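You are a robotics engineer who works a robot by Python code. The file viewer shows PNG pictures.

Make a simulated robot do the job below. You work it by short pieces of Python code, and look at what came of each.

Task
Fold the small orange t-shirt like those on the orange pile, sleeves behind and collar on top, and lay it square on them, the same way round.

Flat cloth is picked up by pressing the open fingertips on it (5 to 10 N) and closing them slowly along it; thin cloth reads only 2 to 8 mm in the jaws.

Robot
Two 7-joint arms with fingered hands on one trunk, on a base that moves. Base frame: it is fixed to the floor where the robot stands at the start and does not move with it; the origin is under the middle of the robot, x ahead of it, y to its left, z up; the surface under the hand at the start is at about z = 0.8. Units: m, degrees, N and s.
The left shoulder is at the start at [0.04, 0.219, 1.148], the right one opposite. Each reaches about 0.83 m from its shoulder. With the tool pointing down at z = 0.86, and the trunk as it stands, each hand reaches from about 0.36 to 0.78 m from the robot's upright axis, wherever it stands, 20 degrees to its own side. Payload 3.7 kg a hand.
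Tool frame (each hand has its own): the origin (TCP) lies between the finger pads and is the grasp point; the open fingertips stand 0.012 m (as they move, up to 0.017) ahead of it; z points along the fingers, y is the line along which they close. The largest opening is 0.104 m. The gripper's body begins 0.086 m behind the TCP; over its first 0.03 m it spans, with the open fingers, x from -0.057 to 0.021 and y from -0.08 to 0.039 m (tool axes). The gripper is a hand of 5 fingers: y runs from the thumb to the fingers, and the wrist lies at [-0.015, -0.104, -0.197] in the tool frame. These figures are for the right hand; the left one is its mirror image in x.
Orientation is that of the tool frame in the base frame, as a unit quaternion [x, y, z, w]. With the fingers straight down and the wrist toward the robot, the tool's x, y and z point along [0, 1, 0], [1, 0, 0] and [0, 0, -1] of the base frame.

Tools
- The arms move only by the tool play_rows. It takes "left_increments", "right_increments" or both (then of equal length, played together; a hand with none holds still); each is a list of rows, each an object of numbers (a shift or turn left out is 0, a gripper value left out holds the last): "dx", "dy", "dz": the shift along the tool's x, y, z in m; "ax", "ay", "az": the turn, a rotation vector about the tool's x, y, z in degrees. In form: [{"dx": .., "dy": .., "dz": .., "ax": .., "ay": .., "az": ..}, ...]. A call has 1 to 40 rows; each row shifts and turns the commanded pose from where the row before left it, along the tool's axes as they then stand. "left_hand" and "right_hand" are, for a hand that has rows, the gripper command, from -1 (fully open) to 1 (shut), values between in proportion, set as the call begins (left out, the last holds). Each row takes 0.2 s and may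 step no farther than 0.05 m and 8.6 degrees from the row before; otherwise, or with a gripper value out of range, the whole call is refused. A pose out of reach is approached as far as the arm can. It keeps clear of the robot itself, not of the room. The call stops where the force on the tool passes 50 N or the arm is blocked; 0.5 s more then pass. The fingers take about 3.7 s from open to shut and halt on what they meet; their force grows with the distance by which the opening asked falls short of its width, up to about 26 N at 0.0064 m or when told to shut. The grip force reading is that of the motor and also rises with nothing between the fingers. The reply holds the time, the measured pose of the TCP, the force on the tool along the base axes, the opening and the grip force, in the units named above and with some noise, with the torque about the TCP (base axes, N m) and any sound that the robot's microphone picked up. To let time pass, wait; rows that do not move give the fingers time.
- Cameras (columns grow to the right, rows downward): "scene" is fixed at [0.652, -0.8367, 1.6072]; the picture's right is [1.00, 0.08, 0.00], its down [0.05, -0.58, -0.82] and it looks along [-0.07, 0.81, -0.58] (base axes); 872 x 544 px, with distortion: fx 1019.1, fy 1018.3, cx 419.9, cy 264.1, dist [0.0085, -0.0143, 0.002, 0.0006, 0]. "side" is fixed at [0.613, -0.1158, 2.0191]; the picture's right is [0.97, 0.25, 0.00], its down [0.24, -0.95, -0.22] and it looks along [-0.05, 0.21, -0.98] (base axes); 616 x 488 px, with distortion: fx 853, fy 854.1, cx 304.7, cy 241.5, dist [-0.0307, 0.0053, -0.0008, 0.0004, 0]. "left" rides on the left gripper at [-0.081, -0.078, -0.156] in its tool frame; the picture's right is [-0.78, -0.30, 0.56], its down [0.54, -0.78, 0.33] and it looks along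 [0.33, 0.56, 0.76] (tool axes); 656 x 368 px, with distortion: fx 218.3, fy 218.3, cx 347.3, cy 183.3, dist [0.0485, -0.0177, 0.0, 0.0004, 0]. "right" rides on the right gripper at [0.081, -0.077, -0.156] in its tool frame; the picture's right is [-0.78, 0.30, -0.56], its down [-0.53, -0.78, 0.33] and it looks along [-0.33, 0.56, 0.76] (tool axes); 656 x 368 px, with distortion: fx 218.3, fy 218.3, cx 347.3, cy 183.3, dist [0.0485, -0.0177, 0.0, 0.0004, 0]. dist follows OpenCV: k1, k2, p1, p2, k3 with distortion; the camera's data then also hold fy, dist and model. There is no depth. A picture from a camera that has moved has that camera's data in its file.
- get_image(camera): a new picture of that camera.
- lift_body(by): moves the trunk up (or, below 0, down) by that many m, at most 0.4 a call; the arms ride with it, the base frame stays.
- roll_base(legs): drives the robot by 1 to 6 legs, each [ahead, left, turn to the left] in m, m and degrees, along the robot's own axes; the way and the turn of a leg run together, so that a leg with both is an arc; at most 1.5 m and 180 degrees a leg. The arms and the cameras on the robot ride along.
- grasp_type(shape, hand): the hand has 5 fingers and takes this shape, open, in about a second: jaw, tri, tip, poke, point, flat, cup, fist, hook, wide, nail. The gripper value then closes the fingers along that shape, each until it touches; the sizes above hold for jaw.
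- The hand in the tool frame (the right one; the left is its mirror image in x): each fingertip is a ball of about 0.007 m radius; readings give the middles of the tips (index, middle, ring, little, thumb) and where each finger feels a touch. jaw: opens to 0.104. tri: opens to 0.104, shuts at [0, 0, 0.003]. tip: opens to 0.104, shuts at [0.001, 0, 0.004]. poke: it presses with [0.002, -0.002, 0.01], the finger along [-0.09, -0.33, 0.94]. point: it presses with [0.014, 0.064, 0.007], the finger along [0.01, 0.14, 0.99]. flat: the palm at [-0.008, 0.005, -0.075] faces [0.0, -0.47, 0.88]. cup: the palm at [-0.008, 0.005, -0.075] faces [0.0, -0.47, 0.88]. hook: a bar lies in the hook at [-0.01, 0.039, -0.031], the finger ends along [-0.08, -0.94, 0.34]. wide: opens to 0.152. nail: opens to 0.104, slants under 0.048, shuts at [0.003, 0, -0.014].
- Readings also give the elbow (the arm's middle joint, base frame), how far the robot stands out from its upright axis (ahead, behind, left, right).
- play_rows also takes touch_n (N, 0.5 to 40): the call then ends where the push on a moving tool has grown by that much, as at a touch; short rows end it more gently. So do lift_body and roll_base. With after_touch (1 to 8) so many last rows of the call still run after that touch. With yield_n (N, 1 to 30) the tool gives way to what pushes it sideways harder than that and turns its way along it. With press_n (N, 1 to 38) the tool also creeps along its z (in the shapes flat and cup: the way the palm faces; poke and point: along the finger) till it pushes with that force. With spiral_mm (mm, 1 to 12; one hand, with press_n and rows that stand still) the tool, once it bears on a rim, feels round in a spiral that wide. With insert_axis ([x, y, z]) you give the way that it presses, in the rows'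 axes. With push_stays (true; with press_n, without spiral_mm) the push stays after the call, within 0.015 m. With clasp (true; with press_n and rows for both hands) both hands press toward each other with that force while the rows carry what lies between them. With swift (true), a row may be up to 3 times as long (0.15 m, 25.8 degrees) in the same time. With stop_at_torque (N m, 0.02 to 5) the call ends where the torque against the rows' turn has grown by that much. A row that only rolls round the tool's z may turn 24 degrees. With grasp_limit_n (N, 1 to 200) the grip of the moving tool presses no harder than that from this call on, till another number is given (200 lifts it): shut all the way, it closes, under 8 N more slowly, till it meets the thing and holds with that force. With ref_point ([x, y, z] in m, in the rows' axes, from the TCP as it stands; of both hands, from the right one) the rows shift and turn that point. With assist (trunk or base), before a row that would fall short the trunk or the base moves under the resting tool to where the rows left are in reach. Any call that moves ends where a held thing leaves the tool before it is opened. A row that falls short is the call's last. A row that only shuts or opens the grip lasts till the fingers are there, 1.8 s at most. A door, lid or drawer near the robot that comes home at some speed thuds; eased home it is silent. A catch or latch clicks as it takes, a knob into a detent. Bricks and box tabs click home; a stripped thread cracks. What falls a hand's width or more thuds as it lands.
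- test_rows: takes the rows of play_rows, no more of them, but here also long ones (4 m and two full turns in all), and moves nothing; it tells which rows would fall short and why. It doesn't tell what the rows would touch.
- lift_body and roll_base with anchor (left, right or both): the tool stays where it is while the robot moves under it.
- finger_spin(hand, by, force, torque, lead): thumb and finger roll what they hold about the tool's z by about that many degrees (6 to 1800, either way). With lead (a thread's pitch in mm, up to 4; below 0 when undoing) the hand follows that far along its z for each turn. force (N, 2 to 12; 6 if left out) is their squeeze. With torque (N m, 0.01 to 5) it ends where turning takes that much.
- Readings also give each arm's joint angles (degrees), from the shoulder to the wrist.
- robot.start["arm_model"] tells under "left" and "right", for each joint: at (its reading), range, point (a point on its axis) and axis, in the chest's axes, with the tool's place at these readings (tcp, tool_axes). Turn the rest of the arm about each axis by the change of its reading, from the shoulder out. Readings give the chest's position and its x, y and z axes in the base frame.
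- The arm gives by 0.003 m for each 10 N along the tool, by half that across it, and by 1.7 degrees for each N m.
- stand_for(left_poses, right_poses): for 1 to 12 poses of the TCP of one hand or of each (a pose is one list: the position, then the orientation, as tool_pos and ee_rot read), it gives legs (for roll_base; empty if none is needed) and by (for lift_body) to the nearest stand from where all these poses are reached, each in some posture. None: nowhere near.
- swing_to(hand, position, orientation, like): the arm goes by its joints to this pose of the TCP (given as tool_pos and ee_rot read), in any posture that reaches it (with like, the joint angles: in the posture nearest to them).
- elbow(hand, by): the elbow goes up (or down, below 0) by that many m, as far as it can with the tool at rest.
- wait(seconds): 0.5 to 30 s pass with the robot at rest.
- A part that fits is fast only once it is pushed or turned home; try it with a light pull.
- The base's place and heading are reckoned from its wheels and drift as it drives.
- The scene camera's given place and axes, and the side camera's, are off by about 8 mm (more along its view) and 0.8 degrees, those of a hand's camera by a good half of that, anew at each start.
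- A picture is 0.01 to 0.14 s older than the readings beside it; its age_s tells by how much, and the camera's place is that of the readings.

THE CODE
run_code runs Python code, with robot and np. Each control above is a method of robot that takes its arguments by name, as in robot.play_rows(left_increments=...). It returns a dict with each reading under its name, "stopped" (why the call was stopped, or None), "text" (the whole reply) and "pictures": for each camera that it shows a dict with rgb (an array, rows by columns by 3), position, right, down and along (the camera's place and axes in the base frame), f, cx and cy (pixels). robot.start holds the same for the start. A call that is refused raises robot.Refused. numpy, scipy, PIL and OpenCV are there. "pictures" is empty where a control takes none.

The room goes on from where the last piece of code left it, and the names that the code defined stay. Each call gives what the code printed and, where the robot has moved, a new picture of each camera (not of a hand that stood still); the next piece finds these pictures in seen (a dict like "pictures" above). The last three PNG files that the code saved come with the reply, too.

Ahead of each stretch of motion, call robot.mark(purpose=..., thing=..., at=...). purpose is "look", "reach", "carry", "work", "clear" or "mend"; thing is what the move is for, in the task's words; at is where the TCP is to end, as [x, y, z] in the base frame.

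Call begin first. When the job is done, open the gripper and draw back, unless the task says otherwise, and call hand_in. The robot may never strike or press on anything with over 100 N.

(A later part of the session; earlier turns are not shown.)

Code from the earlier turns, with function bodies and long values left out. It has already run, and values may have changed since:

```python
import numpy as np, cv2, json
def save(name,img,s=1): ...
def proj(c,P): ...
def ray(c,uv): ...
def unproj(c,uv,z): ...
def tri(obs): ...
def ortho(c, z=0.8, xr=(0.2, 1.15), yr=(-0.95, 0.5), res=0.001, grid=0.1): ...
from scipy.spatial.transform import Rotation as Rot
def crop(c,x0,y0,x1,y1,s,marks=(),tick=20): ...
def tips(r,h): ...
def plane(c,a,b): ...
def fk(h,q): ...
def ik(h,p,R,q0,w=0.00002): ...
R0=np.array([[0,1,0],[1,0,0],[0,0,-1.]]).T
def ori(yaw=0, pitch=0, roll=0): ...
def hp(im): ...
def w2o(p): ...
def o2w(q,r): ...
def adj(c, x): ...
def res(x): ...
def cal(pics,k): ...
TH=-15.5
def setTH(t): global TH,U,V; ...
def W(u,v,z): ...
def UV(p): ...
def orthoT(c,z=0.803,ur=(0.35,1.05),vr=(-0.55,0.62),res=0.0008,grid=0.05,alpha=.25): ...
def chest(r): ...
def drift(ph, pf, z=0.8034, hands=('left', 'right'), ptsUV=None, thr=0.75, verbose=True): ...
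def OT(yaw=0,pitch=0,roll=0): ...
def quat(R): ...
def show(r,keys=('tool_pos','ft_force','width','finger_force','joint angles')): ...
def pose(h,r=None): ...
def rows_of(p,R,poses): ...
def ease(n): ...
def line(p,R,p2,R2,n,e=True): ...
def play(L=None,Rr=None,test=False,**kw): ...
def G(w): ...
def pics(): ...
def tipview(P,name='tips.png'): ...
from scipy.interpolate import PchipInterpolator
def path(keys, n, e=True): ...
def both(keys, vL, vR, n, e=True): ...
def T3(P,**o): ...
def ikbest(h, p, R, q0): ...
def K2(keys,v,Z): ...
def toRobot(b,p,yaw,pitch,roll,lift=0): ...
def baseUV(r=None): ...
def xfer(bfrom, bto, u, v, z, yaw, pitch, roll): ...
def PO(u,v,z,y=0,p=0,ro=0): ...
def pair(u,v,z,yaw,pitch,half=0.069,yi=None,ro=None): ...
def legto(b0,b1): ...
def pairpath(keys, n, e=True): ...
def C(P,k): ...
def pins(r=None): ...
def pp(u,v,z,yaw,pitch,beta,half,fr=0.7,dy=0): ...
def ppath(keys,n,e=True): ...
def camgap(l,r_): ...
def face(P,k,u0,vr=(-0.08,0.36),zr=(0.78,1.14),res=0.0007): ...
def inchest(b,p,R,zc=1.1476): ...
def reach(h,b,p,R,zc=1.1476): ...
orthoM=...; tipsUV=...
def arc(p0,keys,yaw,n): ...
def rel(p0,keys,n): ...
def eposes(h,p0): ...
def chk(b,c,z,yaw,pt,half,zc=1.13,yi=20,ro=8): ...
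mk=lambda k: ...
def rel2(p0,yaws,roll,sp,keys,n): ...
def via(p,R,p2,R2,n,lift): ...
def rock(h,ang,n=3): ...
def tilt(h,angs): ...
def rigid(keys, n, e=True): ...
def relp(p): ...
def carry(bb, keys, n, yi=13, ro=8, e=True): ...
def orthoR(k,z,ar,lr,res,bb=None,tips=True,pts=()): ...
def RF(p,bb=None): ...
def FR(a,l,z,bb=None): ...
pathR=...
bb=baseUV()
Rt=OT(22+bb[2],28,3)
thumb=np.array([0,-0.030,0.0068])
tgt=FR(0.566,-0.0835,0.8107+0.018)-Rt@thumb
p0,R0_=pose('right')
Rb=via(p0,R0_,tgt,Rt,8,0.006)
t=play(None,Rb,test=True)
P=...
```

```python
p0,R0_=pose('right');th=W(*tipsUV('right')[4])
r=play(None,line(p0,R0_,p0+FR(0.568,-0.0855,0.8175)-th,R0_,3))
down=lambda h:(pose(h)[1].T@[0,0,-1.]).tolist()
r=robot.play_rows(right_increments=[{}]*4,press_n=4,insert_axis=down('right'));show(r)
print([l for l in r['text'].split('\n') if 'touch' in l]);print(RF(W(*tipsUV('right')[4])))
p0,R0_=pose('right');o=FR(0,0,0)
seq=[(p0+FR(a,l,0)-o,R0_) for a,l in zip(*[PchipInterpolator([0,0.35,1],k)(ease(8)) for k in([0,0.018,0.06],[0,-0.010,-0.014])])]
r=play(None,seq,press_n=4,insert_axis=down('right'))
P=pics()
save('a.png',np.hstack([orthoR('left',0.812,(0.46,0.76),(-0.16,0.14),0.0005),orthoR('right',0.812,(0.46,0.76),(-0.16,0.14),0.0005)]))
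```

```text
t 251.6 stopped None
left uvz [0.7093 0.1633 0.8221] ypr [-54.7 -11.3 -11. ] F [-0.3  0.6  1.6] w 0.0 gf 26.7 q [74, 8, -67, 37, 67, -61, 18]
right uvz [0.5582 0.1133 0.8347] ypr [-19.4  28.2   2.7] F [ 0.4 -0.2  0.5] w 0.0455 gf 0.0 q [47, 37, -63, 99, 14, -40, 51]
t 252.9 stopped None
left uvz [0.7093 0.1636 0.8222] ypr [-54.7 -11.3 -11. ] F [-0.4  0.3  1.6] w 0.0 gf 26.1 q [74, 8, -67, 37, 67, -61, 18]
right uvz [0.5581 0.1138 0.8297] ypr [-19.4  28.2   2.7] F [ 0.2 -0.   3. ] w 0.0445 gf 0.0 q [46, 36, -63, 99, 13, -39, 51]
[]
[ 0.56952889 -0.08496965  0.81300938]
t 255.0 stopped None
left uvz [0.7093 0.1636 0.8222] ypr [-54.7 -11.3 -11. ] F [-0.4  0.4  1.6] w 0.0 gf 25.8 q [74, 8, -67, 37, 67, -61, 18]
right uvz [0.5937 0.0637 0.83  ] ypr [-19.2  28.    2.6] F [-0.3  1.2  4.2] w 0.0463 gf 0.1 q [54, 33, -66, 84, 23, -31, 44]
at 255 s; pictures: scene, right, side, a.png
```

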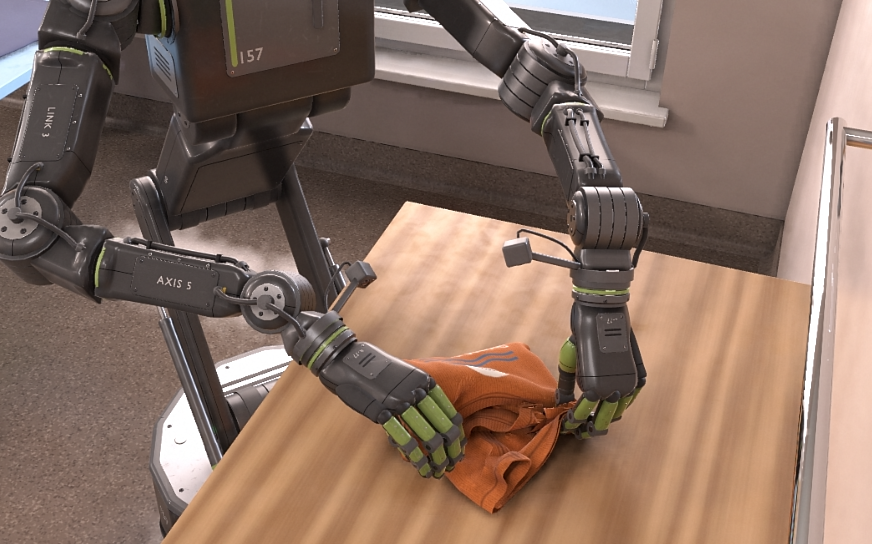

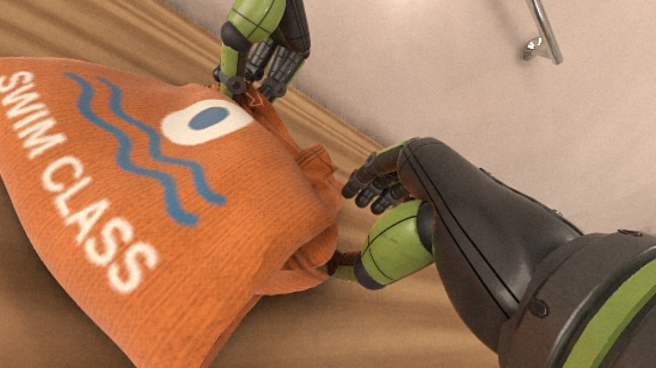

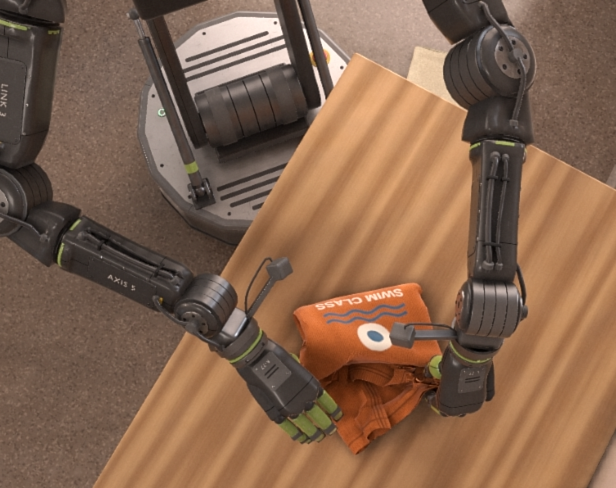

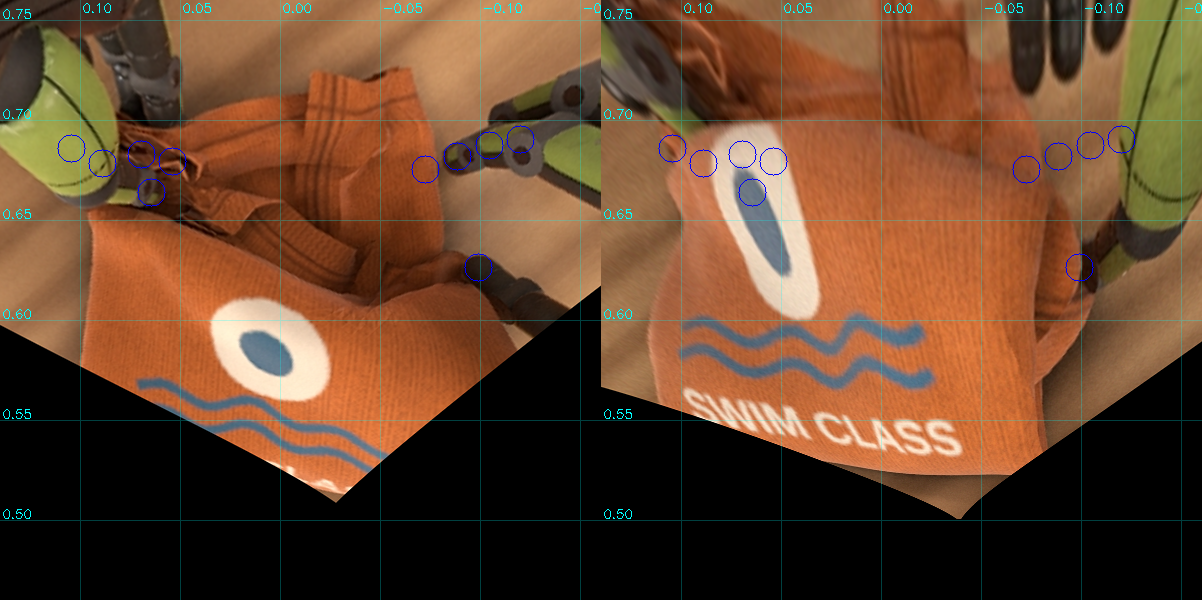

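```python
p0,R0_=pose('right');o=FR(0,0,0);print(RF(W(*tipsUV('right')[4])))
seq=[(p0+FR(a,l,0)-o,R0_) for a,l in zip(*[PchipInterpolator([0,0.5,1],k)(ease(10)) for k in([0,0.04,0.08],[0,-0.003,-0.001])])]
t=play(None,seq,test=True);print(min(camgap(pose('left'),c) for c in seq))
if 'every row is in reach' in t['text']:
    r=play(None,seq,press_n=4,insert_axis=down('right'))
    P=pics()
    save('a.png',np.hstack([orthoR('side',0.812,(0.46,0.78),(-0.16,0.14),0.0005),orthoR('left',0.812,(0.46,0.78),(-0.16,0.14),0.0005),orthoR('right',0.812,(0.46,0.78),(-0.16,0.14),0.0005)]))
```

```text
[ 0.62645287 -0.09936803  0.8124382 ]
every row is in reach
right fingertips at the last pose, as now bent (base frame): [[0.658, -0.177, 0.838], [0.648, -0.191, 0.838], [0.638, -0.203, 0.841], [0.626, -0.214, 0.851], [0.61, -0.151, 0.81]]
0.14009368115042267
t 257.8 stopped None
left uvz [0.7094 0.1634 0.8221] ypr [-54.7 -11.3 -11. ] F [-0.3  0.3  1.6] w 0.0 gf 25.9 q [74, 8, -67, 37, 67, -61, 18]
right uvz [0.6532 0.009  0.8303] ypr [-19.2  27.9   2.7] F [-0.2  0.4  2.9] w 0.0466 gf 0.1 q [66, 23, -77, 57, 45, -17, 30]
at 258 s; pictures: scene, right, side, a.png
```

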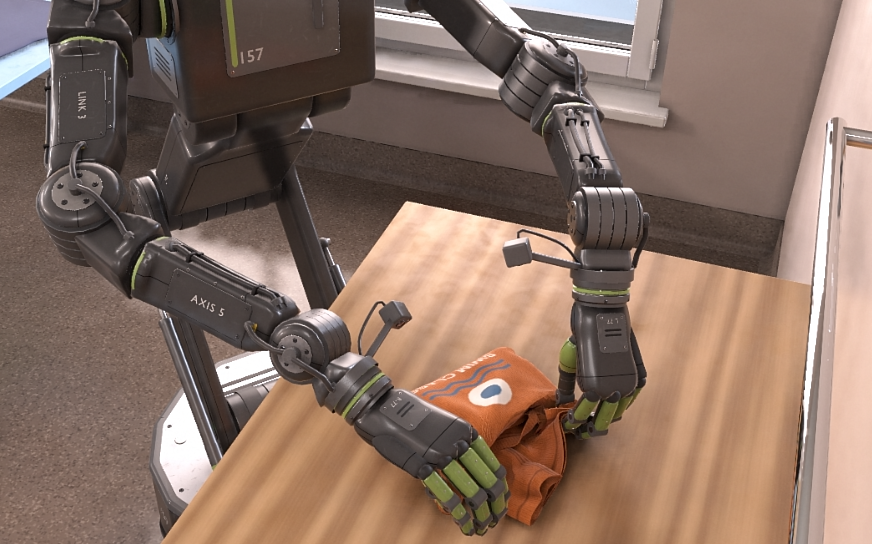

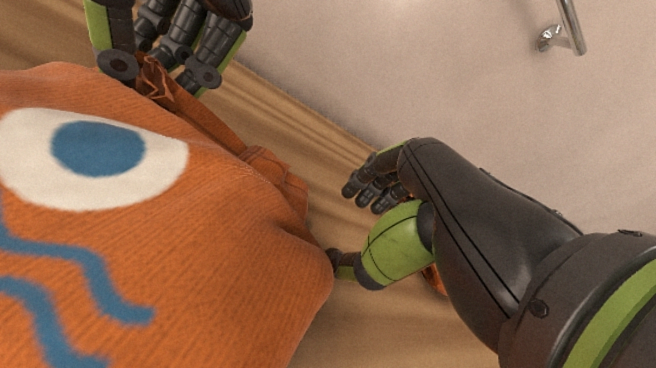

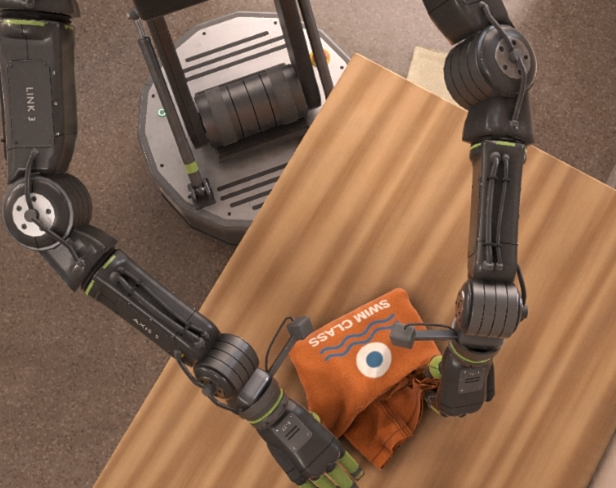

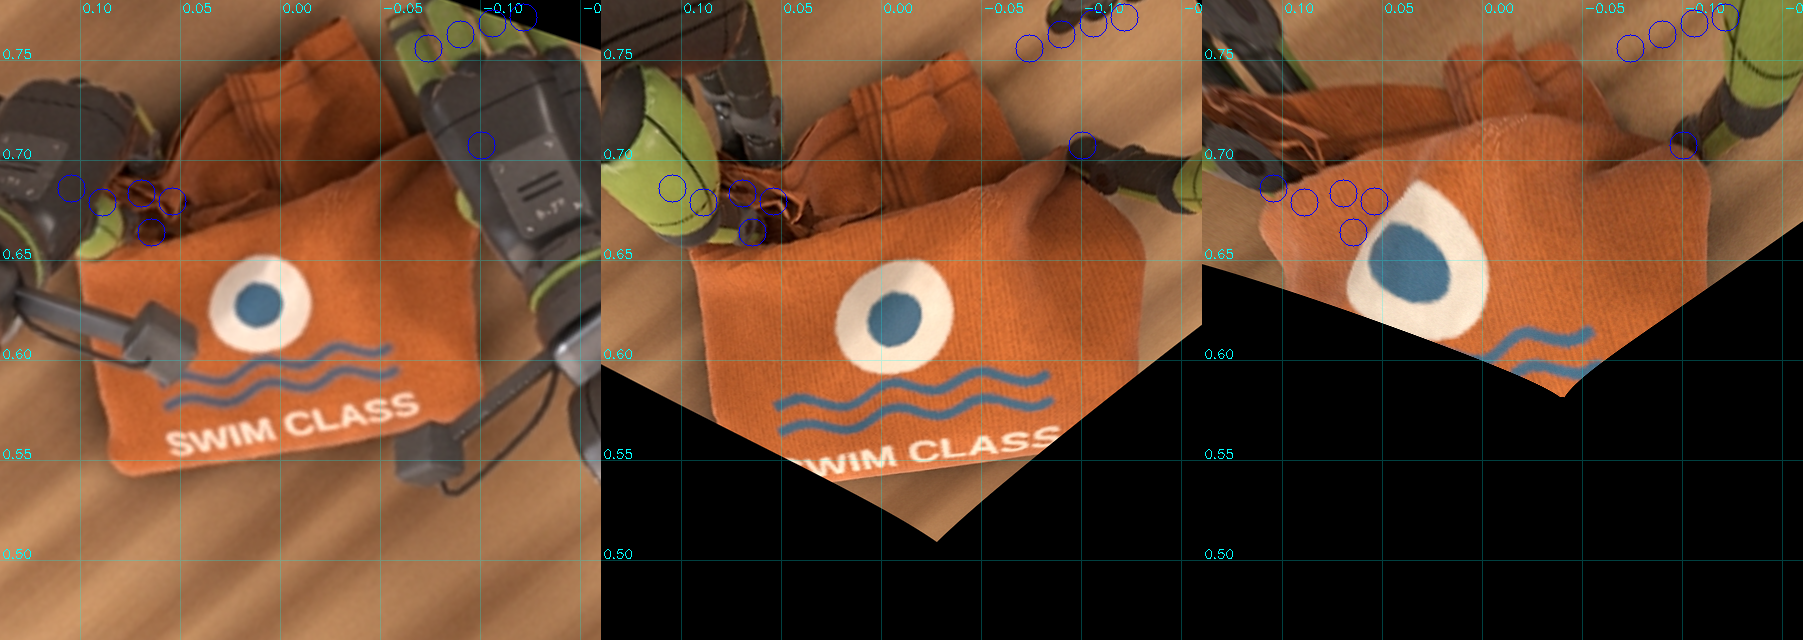

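```python
save('a.png',crop(P['left'],300,20,656,300,4))
save('b.png',np.hstack([crop(P['side'],280,275,450,480,5),crop(P['scene'],410,335,600,540,5)]))
```

```text
at 258 s; pictures: a.png, b.png
```

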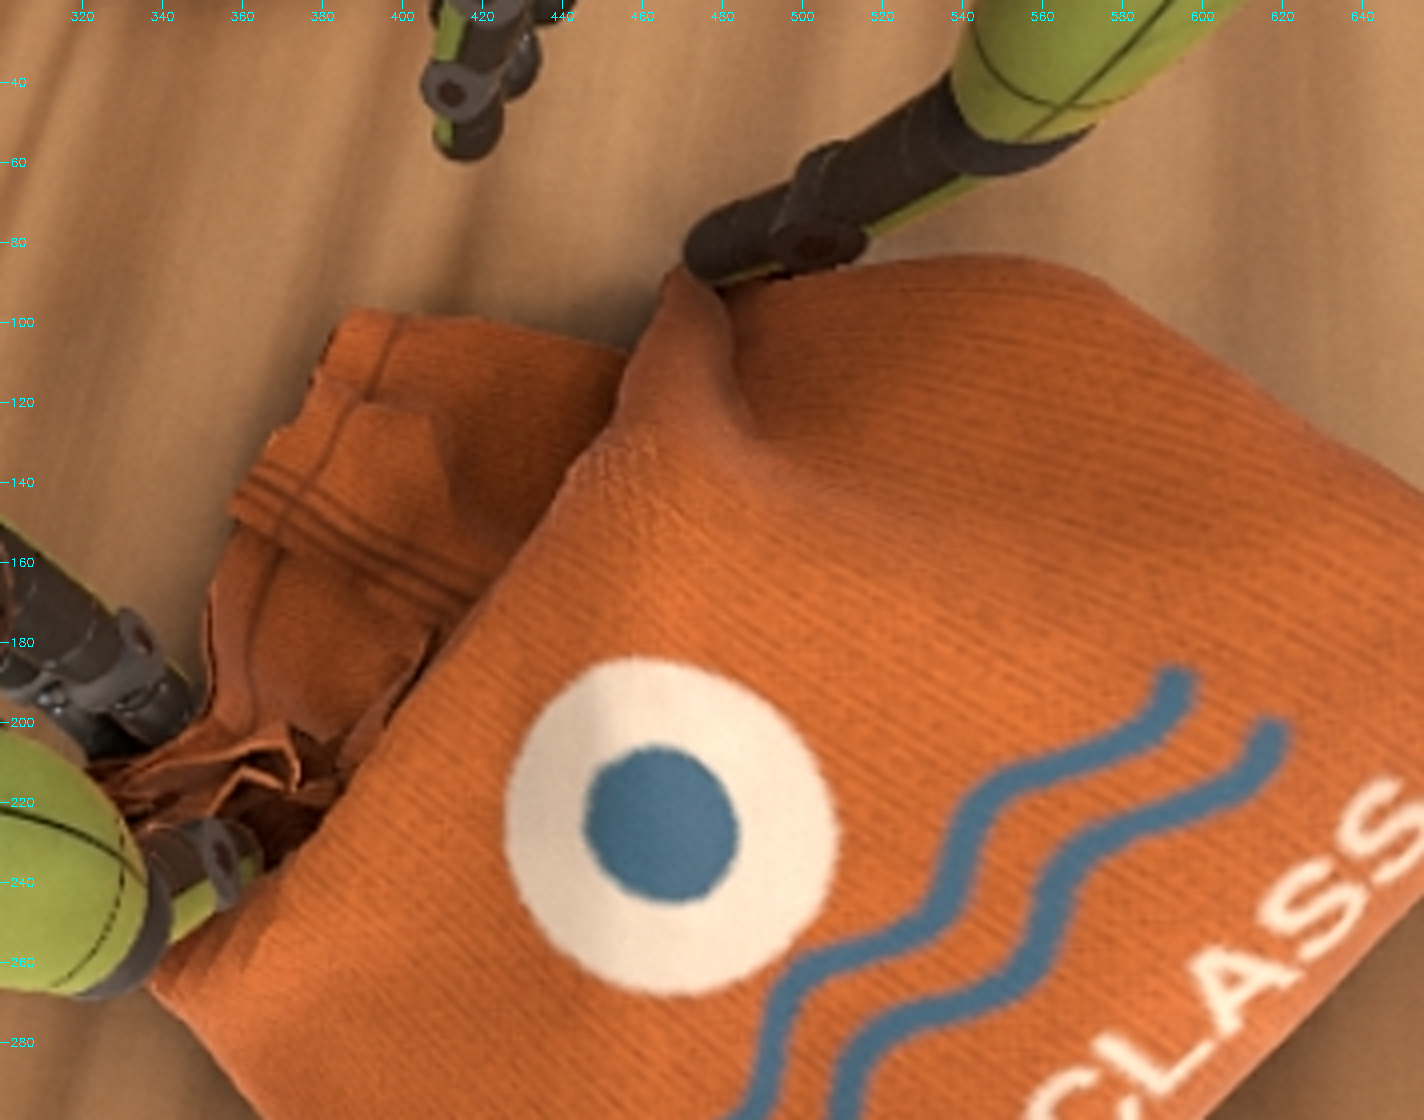

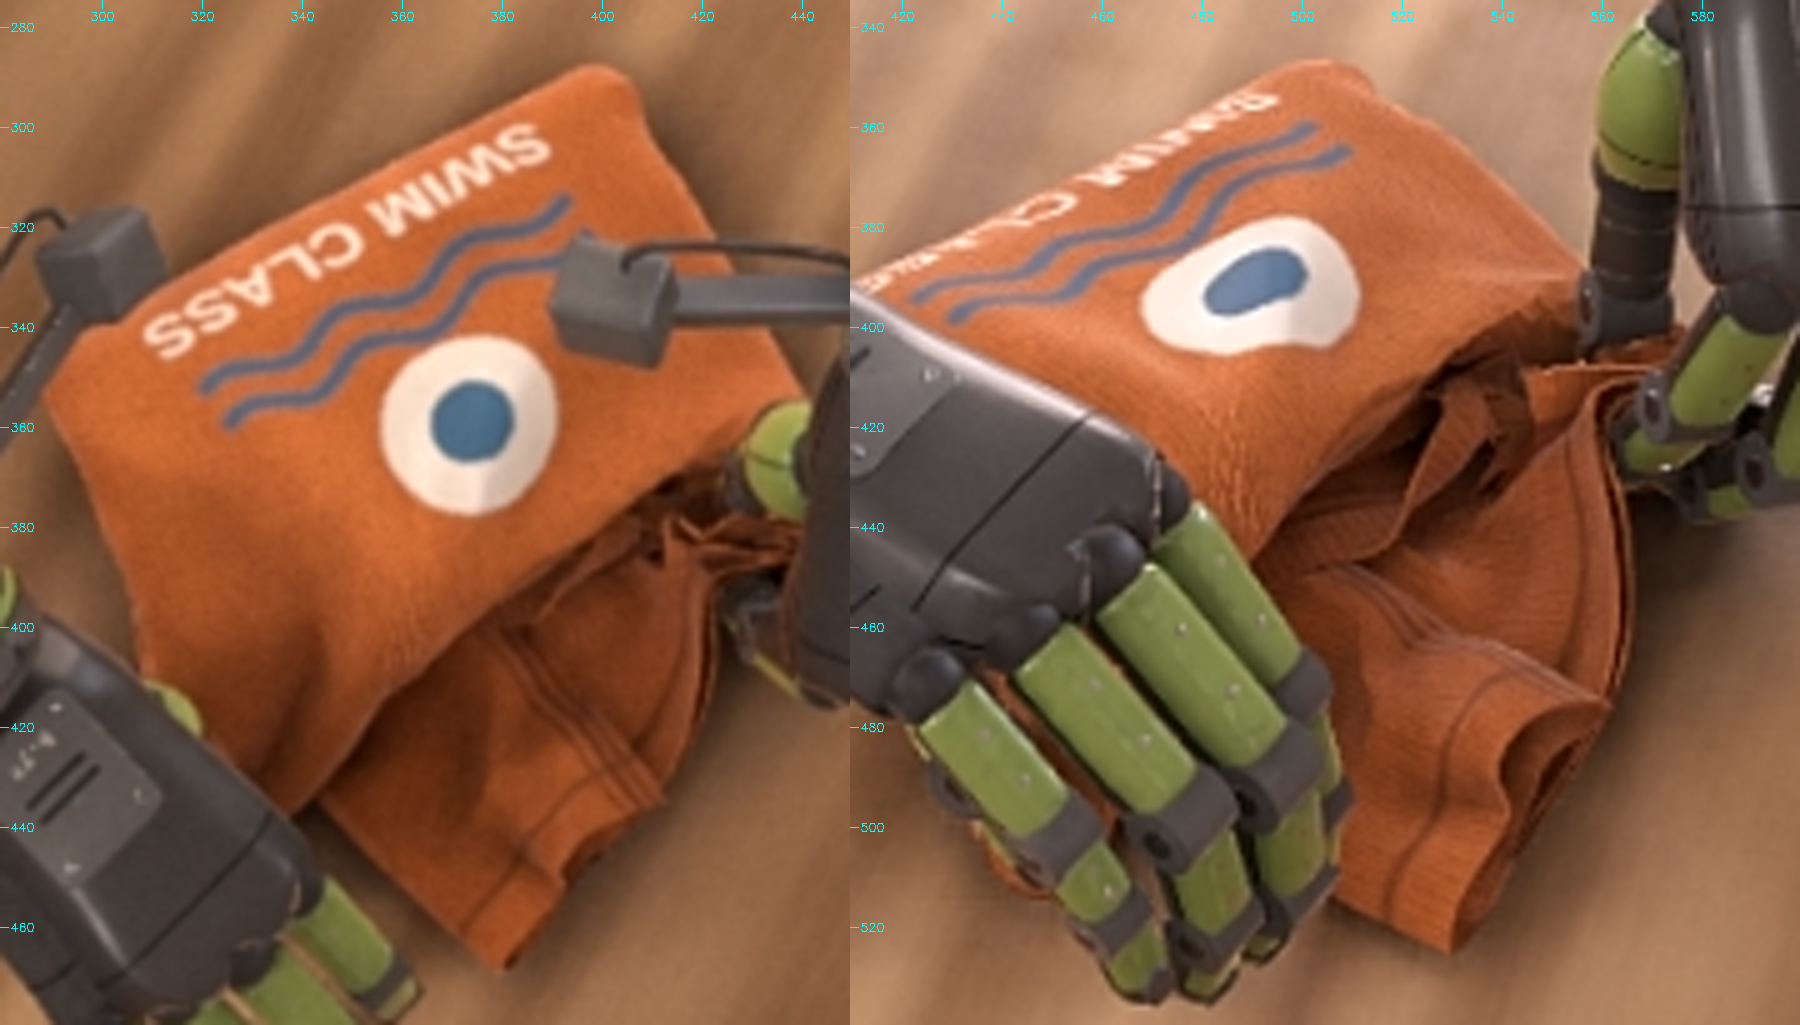

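```python
def body(h,p,R):
    m=np.array([-1,1,1]) if h=='left' else np.array([1,1,1])
    pts=[([0.085,-0.085,-0.168],0.024),([0.055,-0.085,-0.168],0.01),([0.025,-0.085,-0.168],0.01),([-0.015,-0.104,-0.197],0.052),([-0.015,-0.065,-0.14],0.042),([-0.015,-0.03,-0.10],0.036),([-0.015,0.01,-0.08],0.036),([0.008,0.04,-0.04],0.014),([-0.04,0.04,-0.045],0.014),([0.0,-0.04,-0.05],0.018),([0.006,0.025,0.005],0.009),([0,-0.025,0.005],0.009)]
    return [(p+R@(np.array(a)*m),r) for a,r in pts]
def clear(l,r_): return min(np.linalg.norm(a-c)-ra-rc for a,ra in body('left',*l) for c,rc in body('right',*r_))
print([RF(a).round(3) for a,_ in body('right',*pose('right'))[:4]])
for nm,o in [('logo',dict(left=(465,226),side=(374,358),scene=(491,391))),('textC',dict(left=(603,262),side=(349,325))),('foldL',dict(side=(401,288),scene=(508,347)))]:
    print(nm,RF(T3(P,**o)).round(3))
p0=RF(pose('left')[0]);print(p0)
Lb=pathR([(0,*p0,-13,-11.3,-11),(0.45,p0[0]+0.008,p0[1]+0.003,p0[2]+0.005,-14,-5,-10),(0.75,p0[0]+0.03,p0[1]+0.008,p0[2]+0.010,-16,4,-9),(1,p0[0]+0.036,p0[1]+0.018,p0[2]+0.035,-20,6,-8)],10,False)
Lb+=pathR([(0,p0[0]+0.036,p0[1]+0.018,p0[2]+0.035,-20,6,-8),(0.35,0.67,0.085,0.895,-38,6,-5),(0.75,0.59,0.035,0.89,-64,4,0),(1,0.575,0.02,0.86,-72,3,0)],12)
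print([round(clear(l,pose('right')),3) for l in Lb])
t=play(Lb,None,test=True)
```

```text
[array([ 0.56 , -0.079,  0.942]), array([ 0.572, -0.107,  0.941]), array([ 0.584, -0.134,  0.94 ]), array([ 0.572, -0.184,  0.955])]
[0.6372 0.1522 0.8486] [[-15.3, -1.6], [-2.5, -1.1], [-3.9, -1.7]]
logo [0.626 0.005 0.849]
[0.592  0.1651 0.8972] [[8.0, 13.4], [-0.4, 3.1]]
textC [ 0.584 -0.015  0.897]
[0.6284 0.2616 0.8195] [[1.4, 0.3], [-1.7, -0.0]]
foldL [0.547 0.081 0.819]
[0.67242586 0.06164153 0.8221    ]
[np.float64(0.088), np.float64(0.088), np.float64(0.088), np.float64(0.087), np.float64(0.087), np.float64(0.088), np.float64(0.09), np.float64(0.094), np.float64(0.103), np.float64(0.115), np.float64(0.121), np.float64(0.125), np.float64(0.128), np.float64(0.13), np.float64(0.129), np.float64(0.118), np.float64(0.084), np.float64(0.057), np.float64(0.044), np.float64(0.037), np.float64(0.036), np.float64(0.037)]
every row is in reach
left fingertips at the last pose, as now bent (base frame): [[0.629, 0.024, 0.856], [0.642, 0.013, 0.857], [0.661, 0.009, 0.859], [0.671, -0.001, 0.872], [0.645, 0.033, 0.857]]
at 258 s; pictures: scene, side
```

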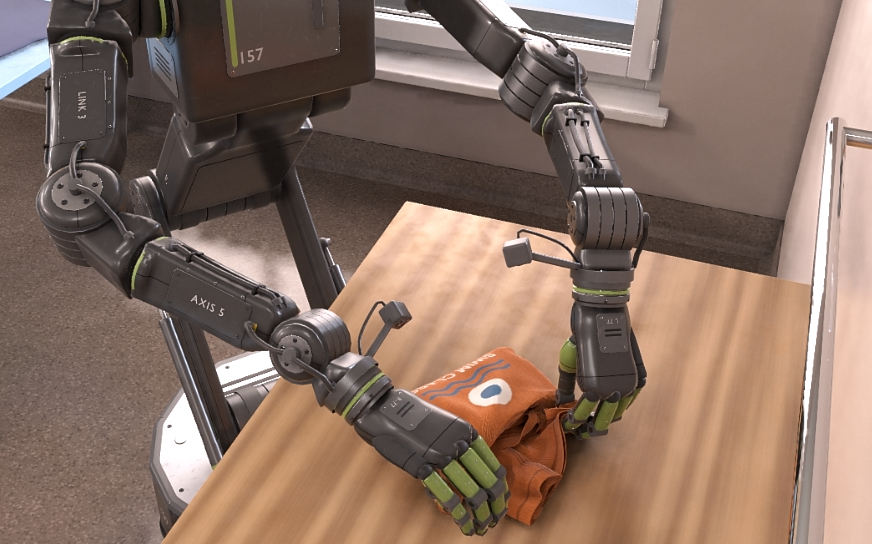

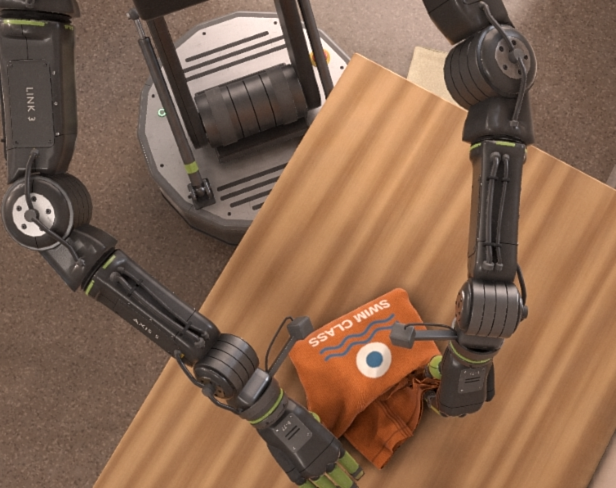

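```python
robot.mark(purpose='mend',thing='folded orange t-shirt: smooth the bulge out of the top half',at=FR(0.53,0.03,0.815).tolist())
r=play(Lb,None,left_hand=G(0.03))
P=pics()
save('a.png',np.hstack([orthoR('side',0.82,(0.46,0.78),(-0.16,0.14),0.0005),orthoR('left',0.82,(0.46,0.78),(-0.16,0.14),0.0005)]))
print([RF(W(*t)).round(4) for t in tipsUV('left')])
```

```text
t 262.6 stopped None
left uvz [0.6089 0.1977 0.8596] ypr [-113.6    2.9   -0.2] F [-0.8 -0.1  0.3] w 0.0292 gf 0.0 q [68, 22, -66, 70, 86, -63, -32]
right uvz [0.6533 0.0089 0.8303] ypr [-19.2  28.    2.6] F [ 0.5 -0.6  3.9] w 0.0461 gf 0.1 q [66, 23, -77, 57, 45, -17, 30]
[array([ 0.5757, -0.0026,  0.8567]), array([0.5927, 0.0033, 0.8564]), array([0.6075, 0.0085, 0.8605]), array([0.623 , 0.0112, 0.8721]), array([0.5677, 0.0417, 0.8555])]
at 263 s; pictures: scene, left, side, a.png
```

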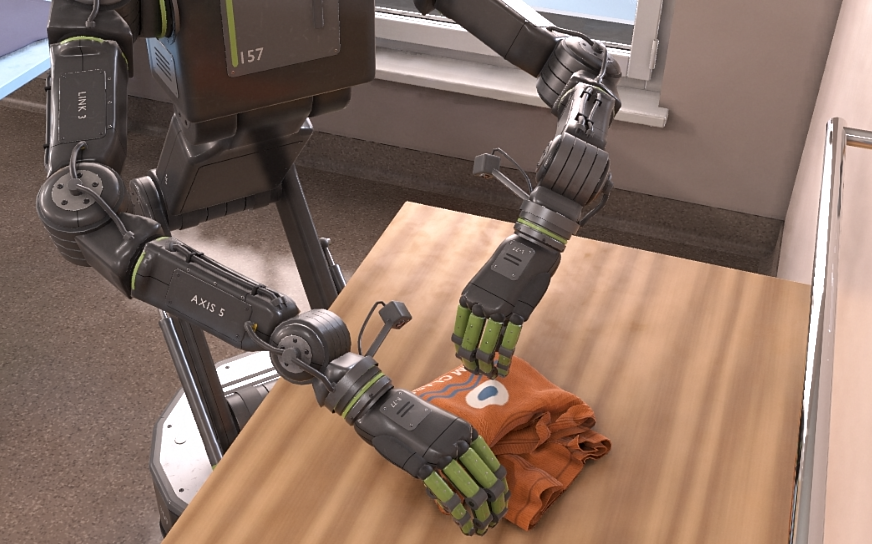

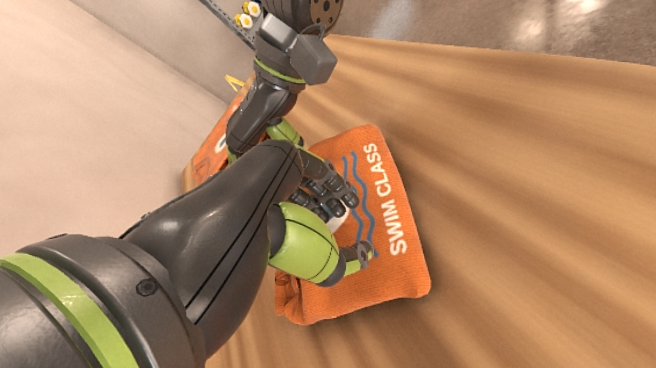

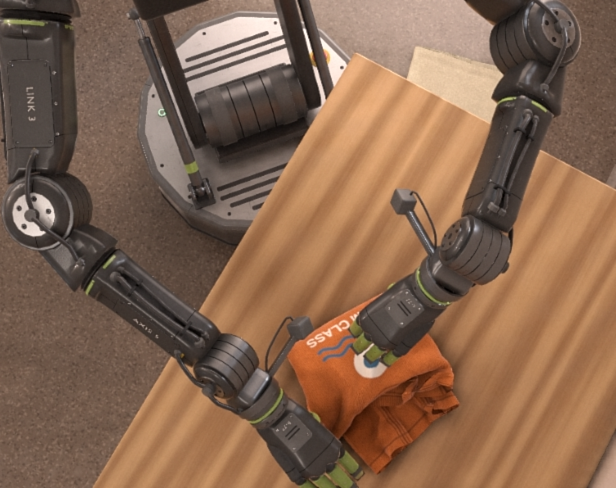

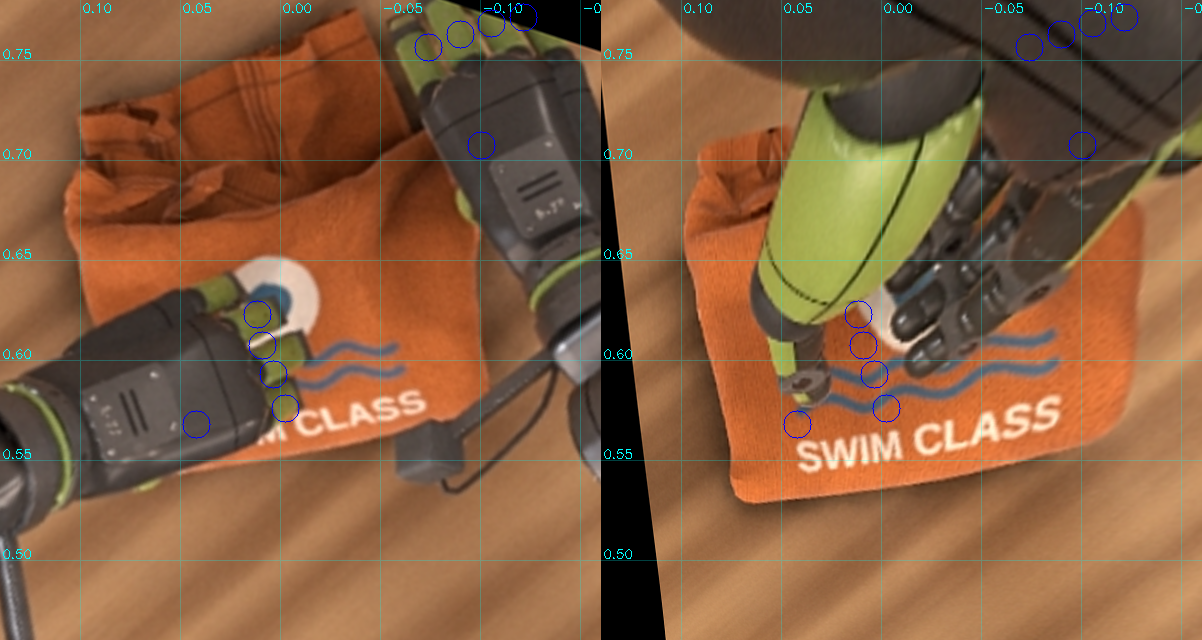

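```python
p0=RF(pose('left')[0])
Lb=pathR([(0,*p0,-72,3,0),(1,0.567,0.012,0.822,-76,0,10)],5)
print([round(clear(l,pose('right')),3) for l in Lb])
r=play(Lb,None)
r=robot.play_rows(left_increments=[{}]*5,press_n=4,insert_axis=down('left'));show(r)
p0=RF(pose('left')[0])
Lb=pathR([(0,*p0,-76,0,10),(1,p0[0]-0.052,p0[1]+0.002,p0[2],-84,0,10)],10)
print([round(clear(l,pose('right')),3) for l in Lb])
r=play(Lb,None,press_n=4,insert_axis=down('left'))
P=pics()
save('a.png',np.hstack([orthoR('side',0.82,(0.46,0.78),(-0.16,0.14),0.0005),orthoR('left',0.82,(0.46,0.78),(-0.16,0.14),0.0005)]))
save('b.png',crop(P['scene'],390,320,630,540,4))
```

```text
[np.float64(0.039), np.float64(0.036), np.float64(0.033), np.float64(0.031), np.float64(0.031)]
t 264.1 stopped None
left uvz [0.5972 0.1966 0.8227] ypr [-1.175e+02  1.000e-01  9.900e+00] F [-0.1  0.1  0.6] w 0.0292 gf 0.1 q [66, 22, -70, 77, 75, -57, -31]
right uvz [0.6534 0.0092 0.8303] ypr [-19.2  28.    2.6] F [0.8 0.  4. ] w 0.0464 gf 0.1 q [66, 23, -77, 57, 45, -17, 30]
t 265.5 stopped None
left uvz [0.5978 0.197  0.8183] ypr [-1.175e+02 -1.000e-01  9.800e+00] F [-0.3 -0.2  1.8] w 0.027 gf 0.2 q [65, 22, -70, 77, 75, -56, -32]
right uvz [0.6531 0.0091 0.8304] ypr [-19.2  28.    2.6] F [ 0.7 -0.4  4.1] w 0.0458 gf 0.0 q [66, 23, -77, 57, 45, -17, 30]
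[np.float64(0.033), np.float64(0.033), np.float64(0.033), np.float64(0.034), np.float64(0.035), np.float64(0.036), np.float64(0.038), np.float64(0.04), np.float64(0.042), np.float64(0.043)]
t 267.9 stopped None
left uvz [0.5611 0.2322 0.8157] ypr [-1.256e+02  1.000e-01  1.050e+01] F [ 1.1 -2.3  4.3] w 0.0287 gf 0.1 q [62, 27, -71, 88, 76, -58, -34]
right uvz [0.6531 0.0094 0.8303] ypr [-19.3  28.    2.8] F [0.3 0.2 3.9] w 0.0466 gf 0.0 q [66, 23, -77, 56, 45, -17, 30]
at 268 s; pictures: scene, left, side, a.png, b.png
```

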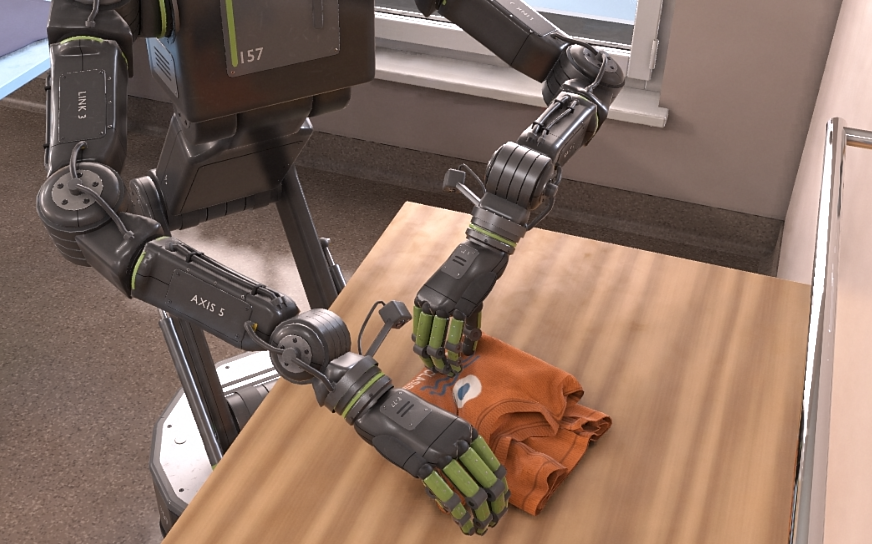

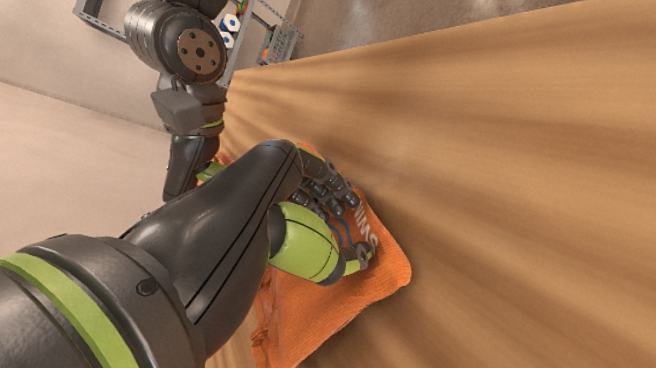

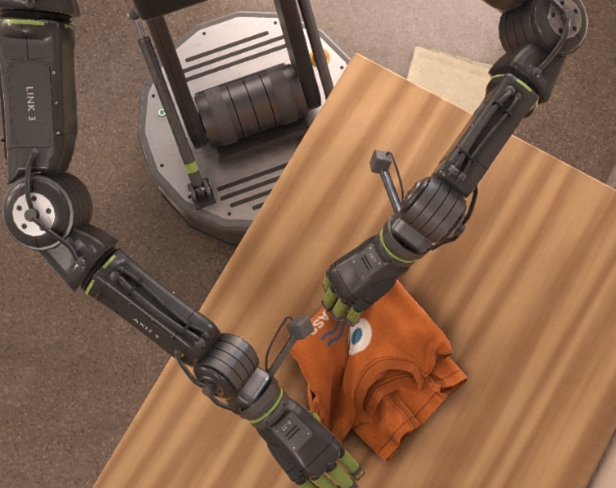

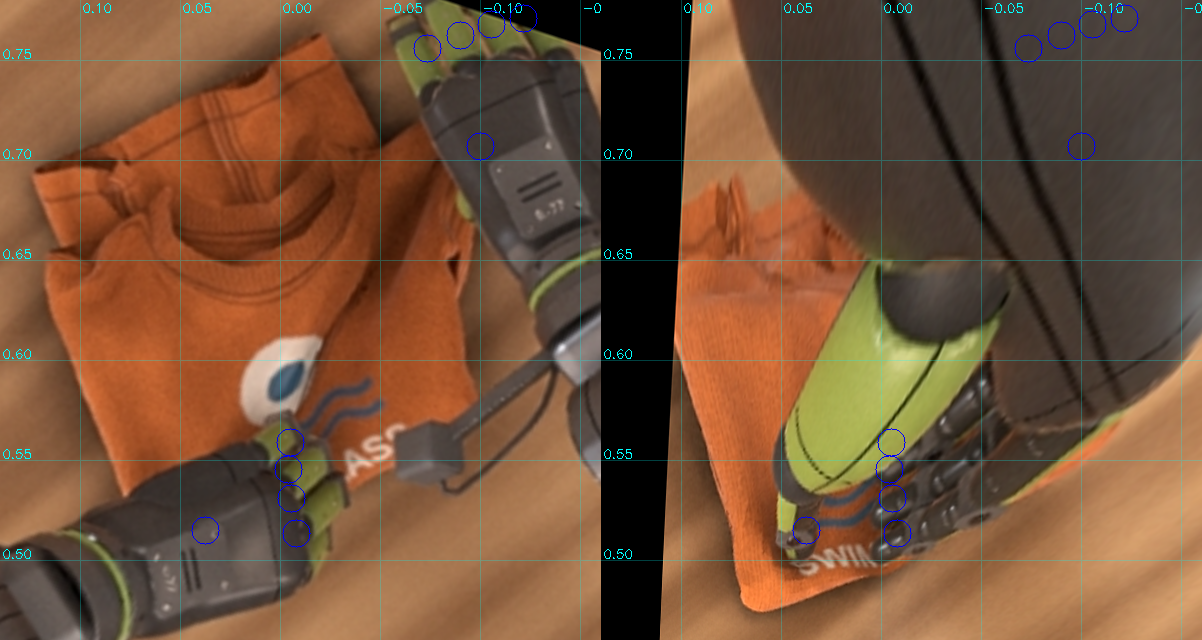

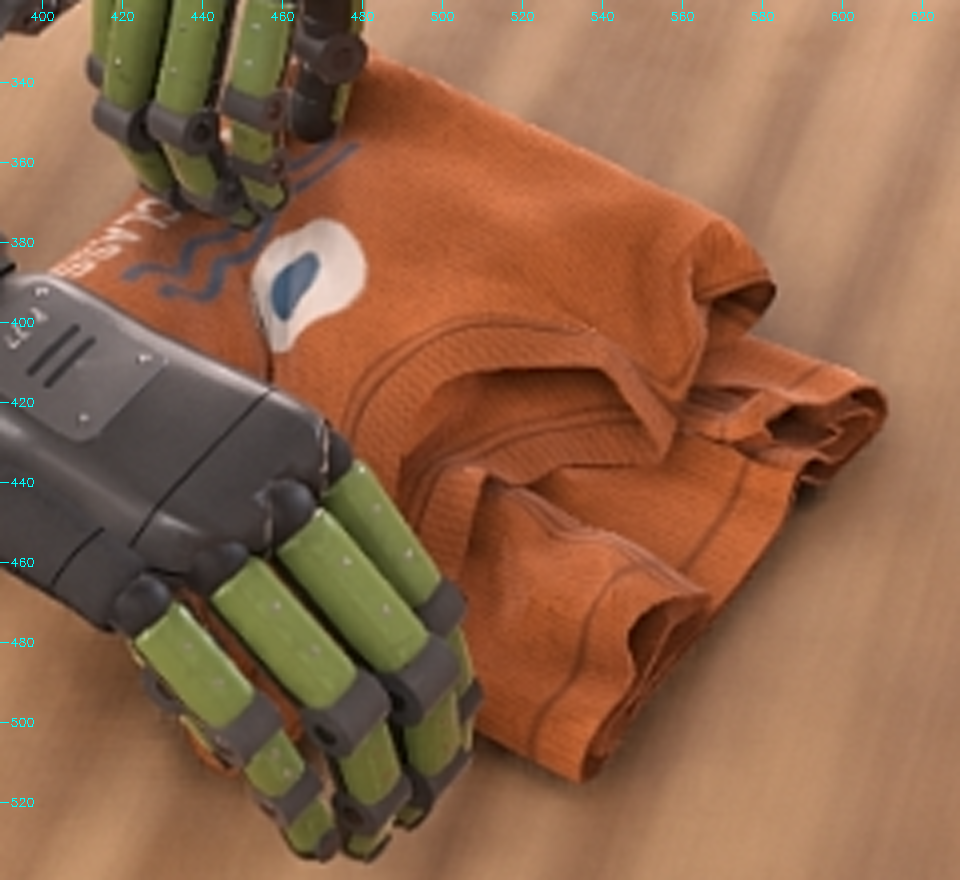

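```python
b=baseUV();S3=(0.20,0.27,-18)
lt_=xfer(S3,b,0.725,0.085,0.885,-105,0,0);rt_=xfer(S3,b,0.61,-0.02,0.89,52,0,0);print(np.round(lt_,3),np.round(rt_,3))
def ypr(h):
    M=Rot.from_euler('z',-TH,degrees=True).as_matrix()@pose(h)[1]@R0.T;a=Rot.from_matrix(M).as_euler('ZYX',degrees=True);return [a[0],-a[1],a[2]]
l1=UV(pose('left')[0]);r1=UV(pose('right')[0]);yl=ypr('left');yr=ypr('right')
La=path([(0,*l1,*yl),(0.35,l1[0]+0.003,l1[1]+0.005,0.872,yl[0],0,7),(1,*lt_)],14)
Ra=path([(0,*r1,*yr),(0.35,r1[0]-0.008,r1[1]-0.006,0.875,yr[0]+6,22,2),(1,*rt_)],14)
print([round(float(clear(a,c)),3) for a,c in zip(La,Ra)])
t=play(La,Ra,test=True)
if 'every row is in reach' in t['text'] and min(clear(a,c) for a,c in zip(La,Ra))>0.015:
    robot.mark(purpose='mend',thing='small orange t-shirt: take one long edge to refold it',at=W(0.715,0.055,0.812).tolist())
    r=play(La,Ra,left_hand=G(0.036),right_hand=G(0.036))
    leg=legto(b,S3);leg[2]/=1.03;print(leg)
    r=robot.roll_base(legs=[leg]);show(r);print(baseUV())
    P=pics()
    save('a.png',np.hstack([orthoM(k,0.812,(0.46,0.80),(-0.02,0.32),0.00055) for k in('side','left','right')]))
```

```text
[   0.573    0.184    0.885 -128.6      0.       0.   ] [ 0.425  0.134  0.89  28.4    0.     0.   ]
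[0.047, 0.051, 0.055, 0.06, 0.067, 0.073, 0.08, 0.089, 0.095, 0.06, 0.036, 0.031, 0.036, 0.046]
every row is in reach
left fingertips at the last pose, as now bent (base frame): [[0.579, 0.017, 0.878], [0.589, 0.003, 0.878], [0.599, -0.011, 0.882], [0.606, -0.024, 0.894], [0.62, 0.037, 0.879]]
right fingertips at the last pose, as now bent (base frame): [[0.473, 0.028, 0.884], [0.477, 0.012, 0.884], [0.48, -0.004, 0.888], [0.486, -0.018, 0.9], [0.415, 0.009, 0.885]]
t 271.2 stopped None
left uvz [0.5721 0.1833 0.8828] ypr [-128.8   -0.    -0.2] F [-0.6  0.2  0.1] w 0.0349 gf 0.1 q [73, 14, -66, 64, 91, -72, -45]
right uvz [0.4241 0.1343 0.8888] ypr [28.3 -0.  -0.2] F [ 0.7 -0.1  0.5] w 0.0334 gf 0.0 q [82, 53, -87, 102, 100, -54, -27]
[0.17704458643316692, -0.2395534213449192, 22.9126213592233]
t 273.8 stopped None
left uvz [0.7249 0.0789 0.8826] ypr [-1.054e+02  0.000e+00 -1.000e-01] F [-0.7  0.4  0. ] w 0.0349 gf 0.0 q [72, 14, -66, 64, 91, -72, -45]
right uvz [ 0.6098 -0.0247  0.8881] ypr [51.7 -0.   0. ] F [ 0.2 -0.1  0.6] w 0.0334 gf 0.0 q [82, 53, -87, 102, 100, -54, -27]
[  0.20234999   0.2683349  -18.5       ]
at 274 s; pictures: scene, right, left, side, a.png
```

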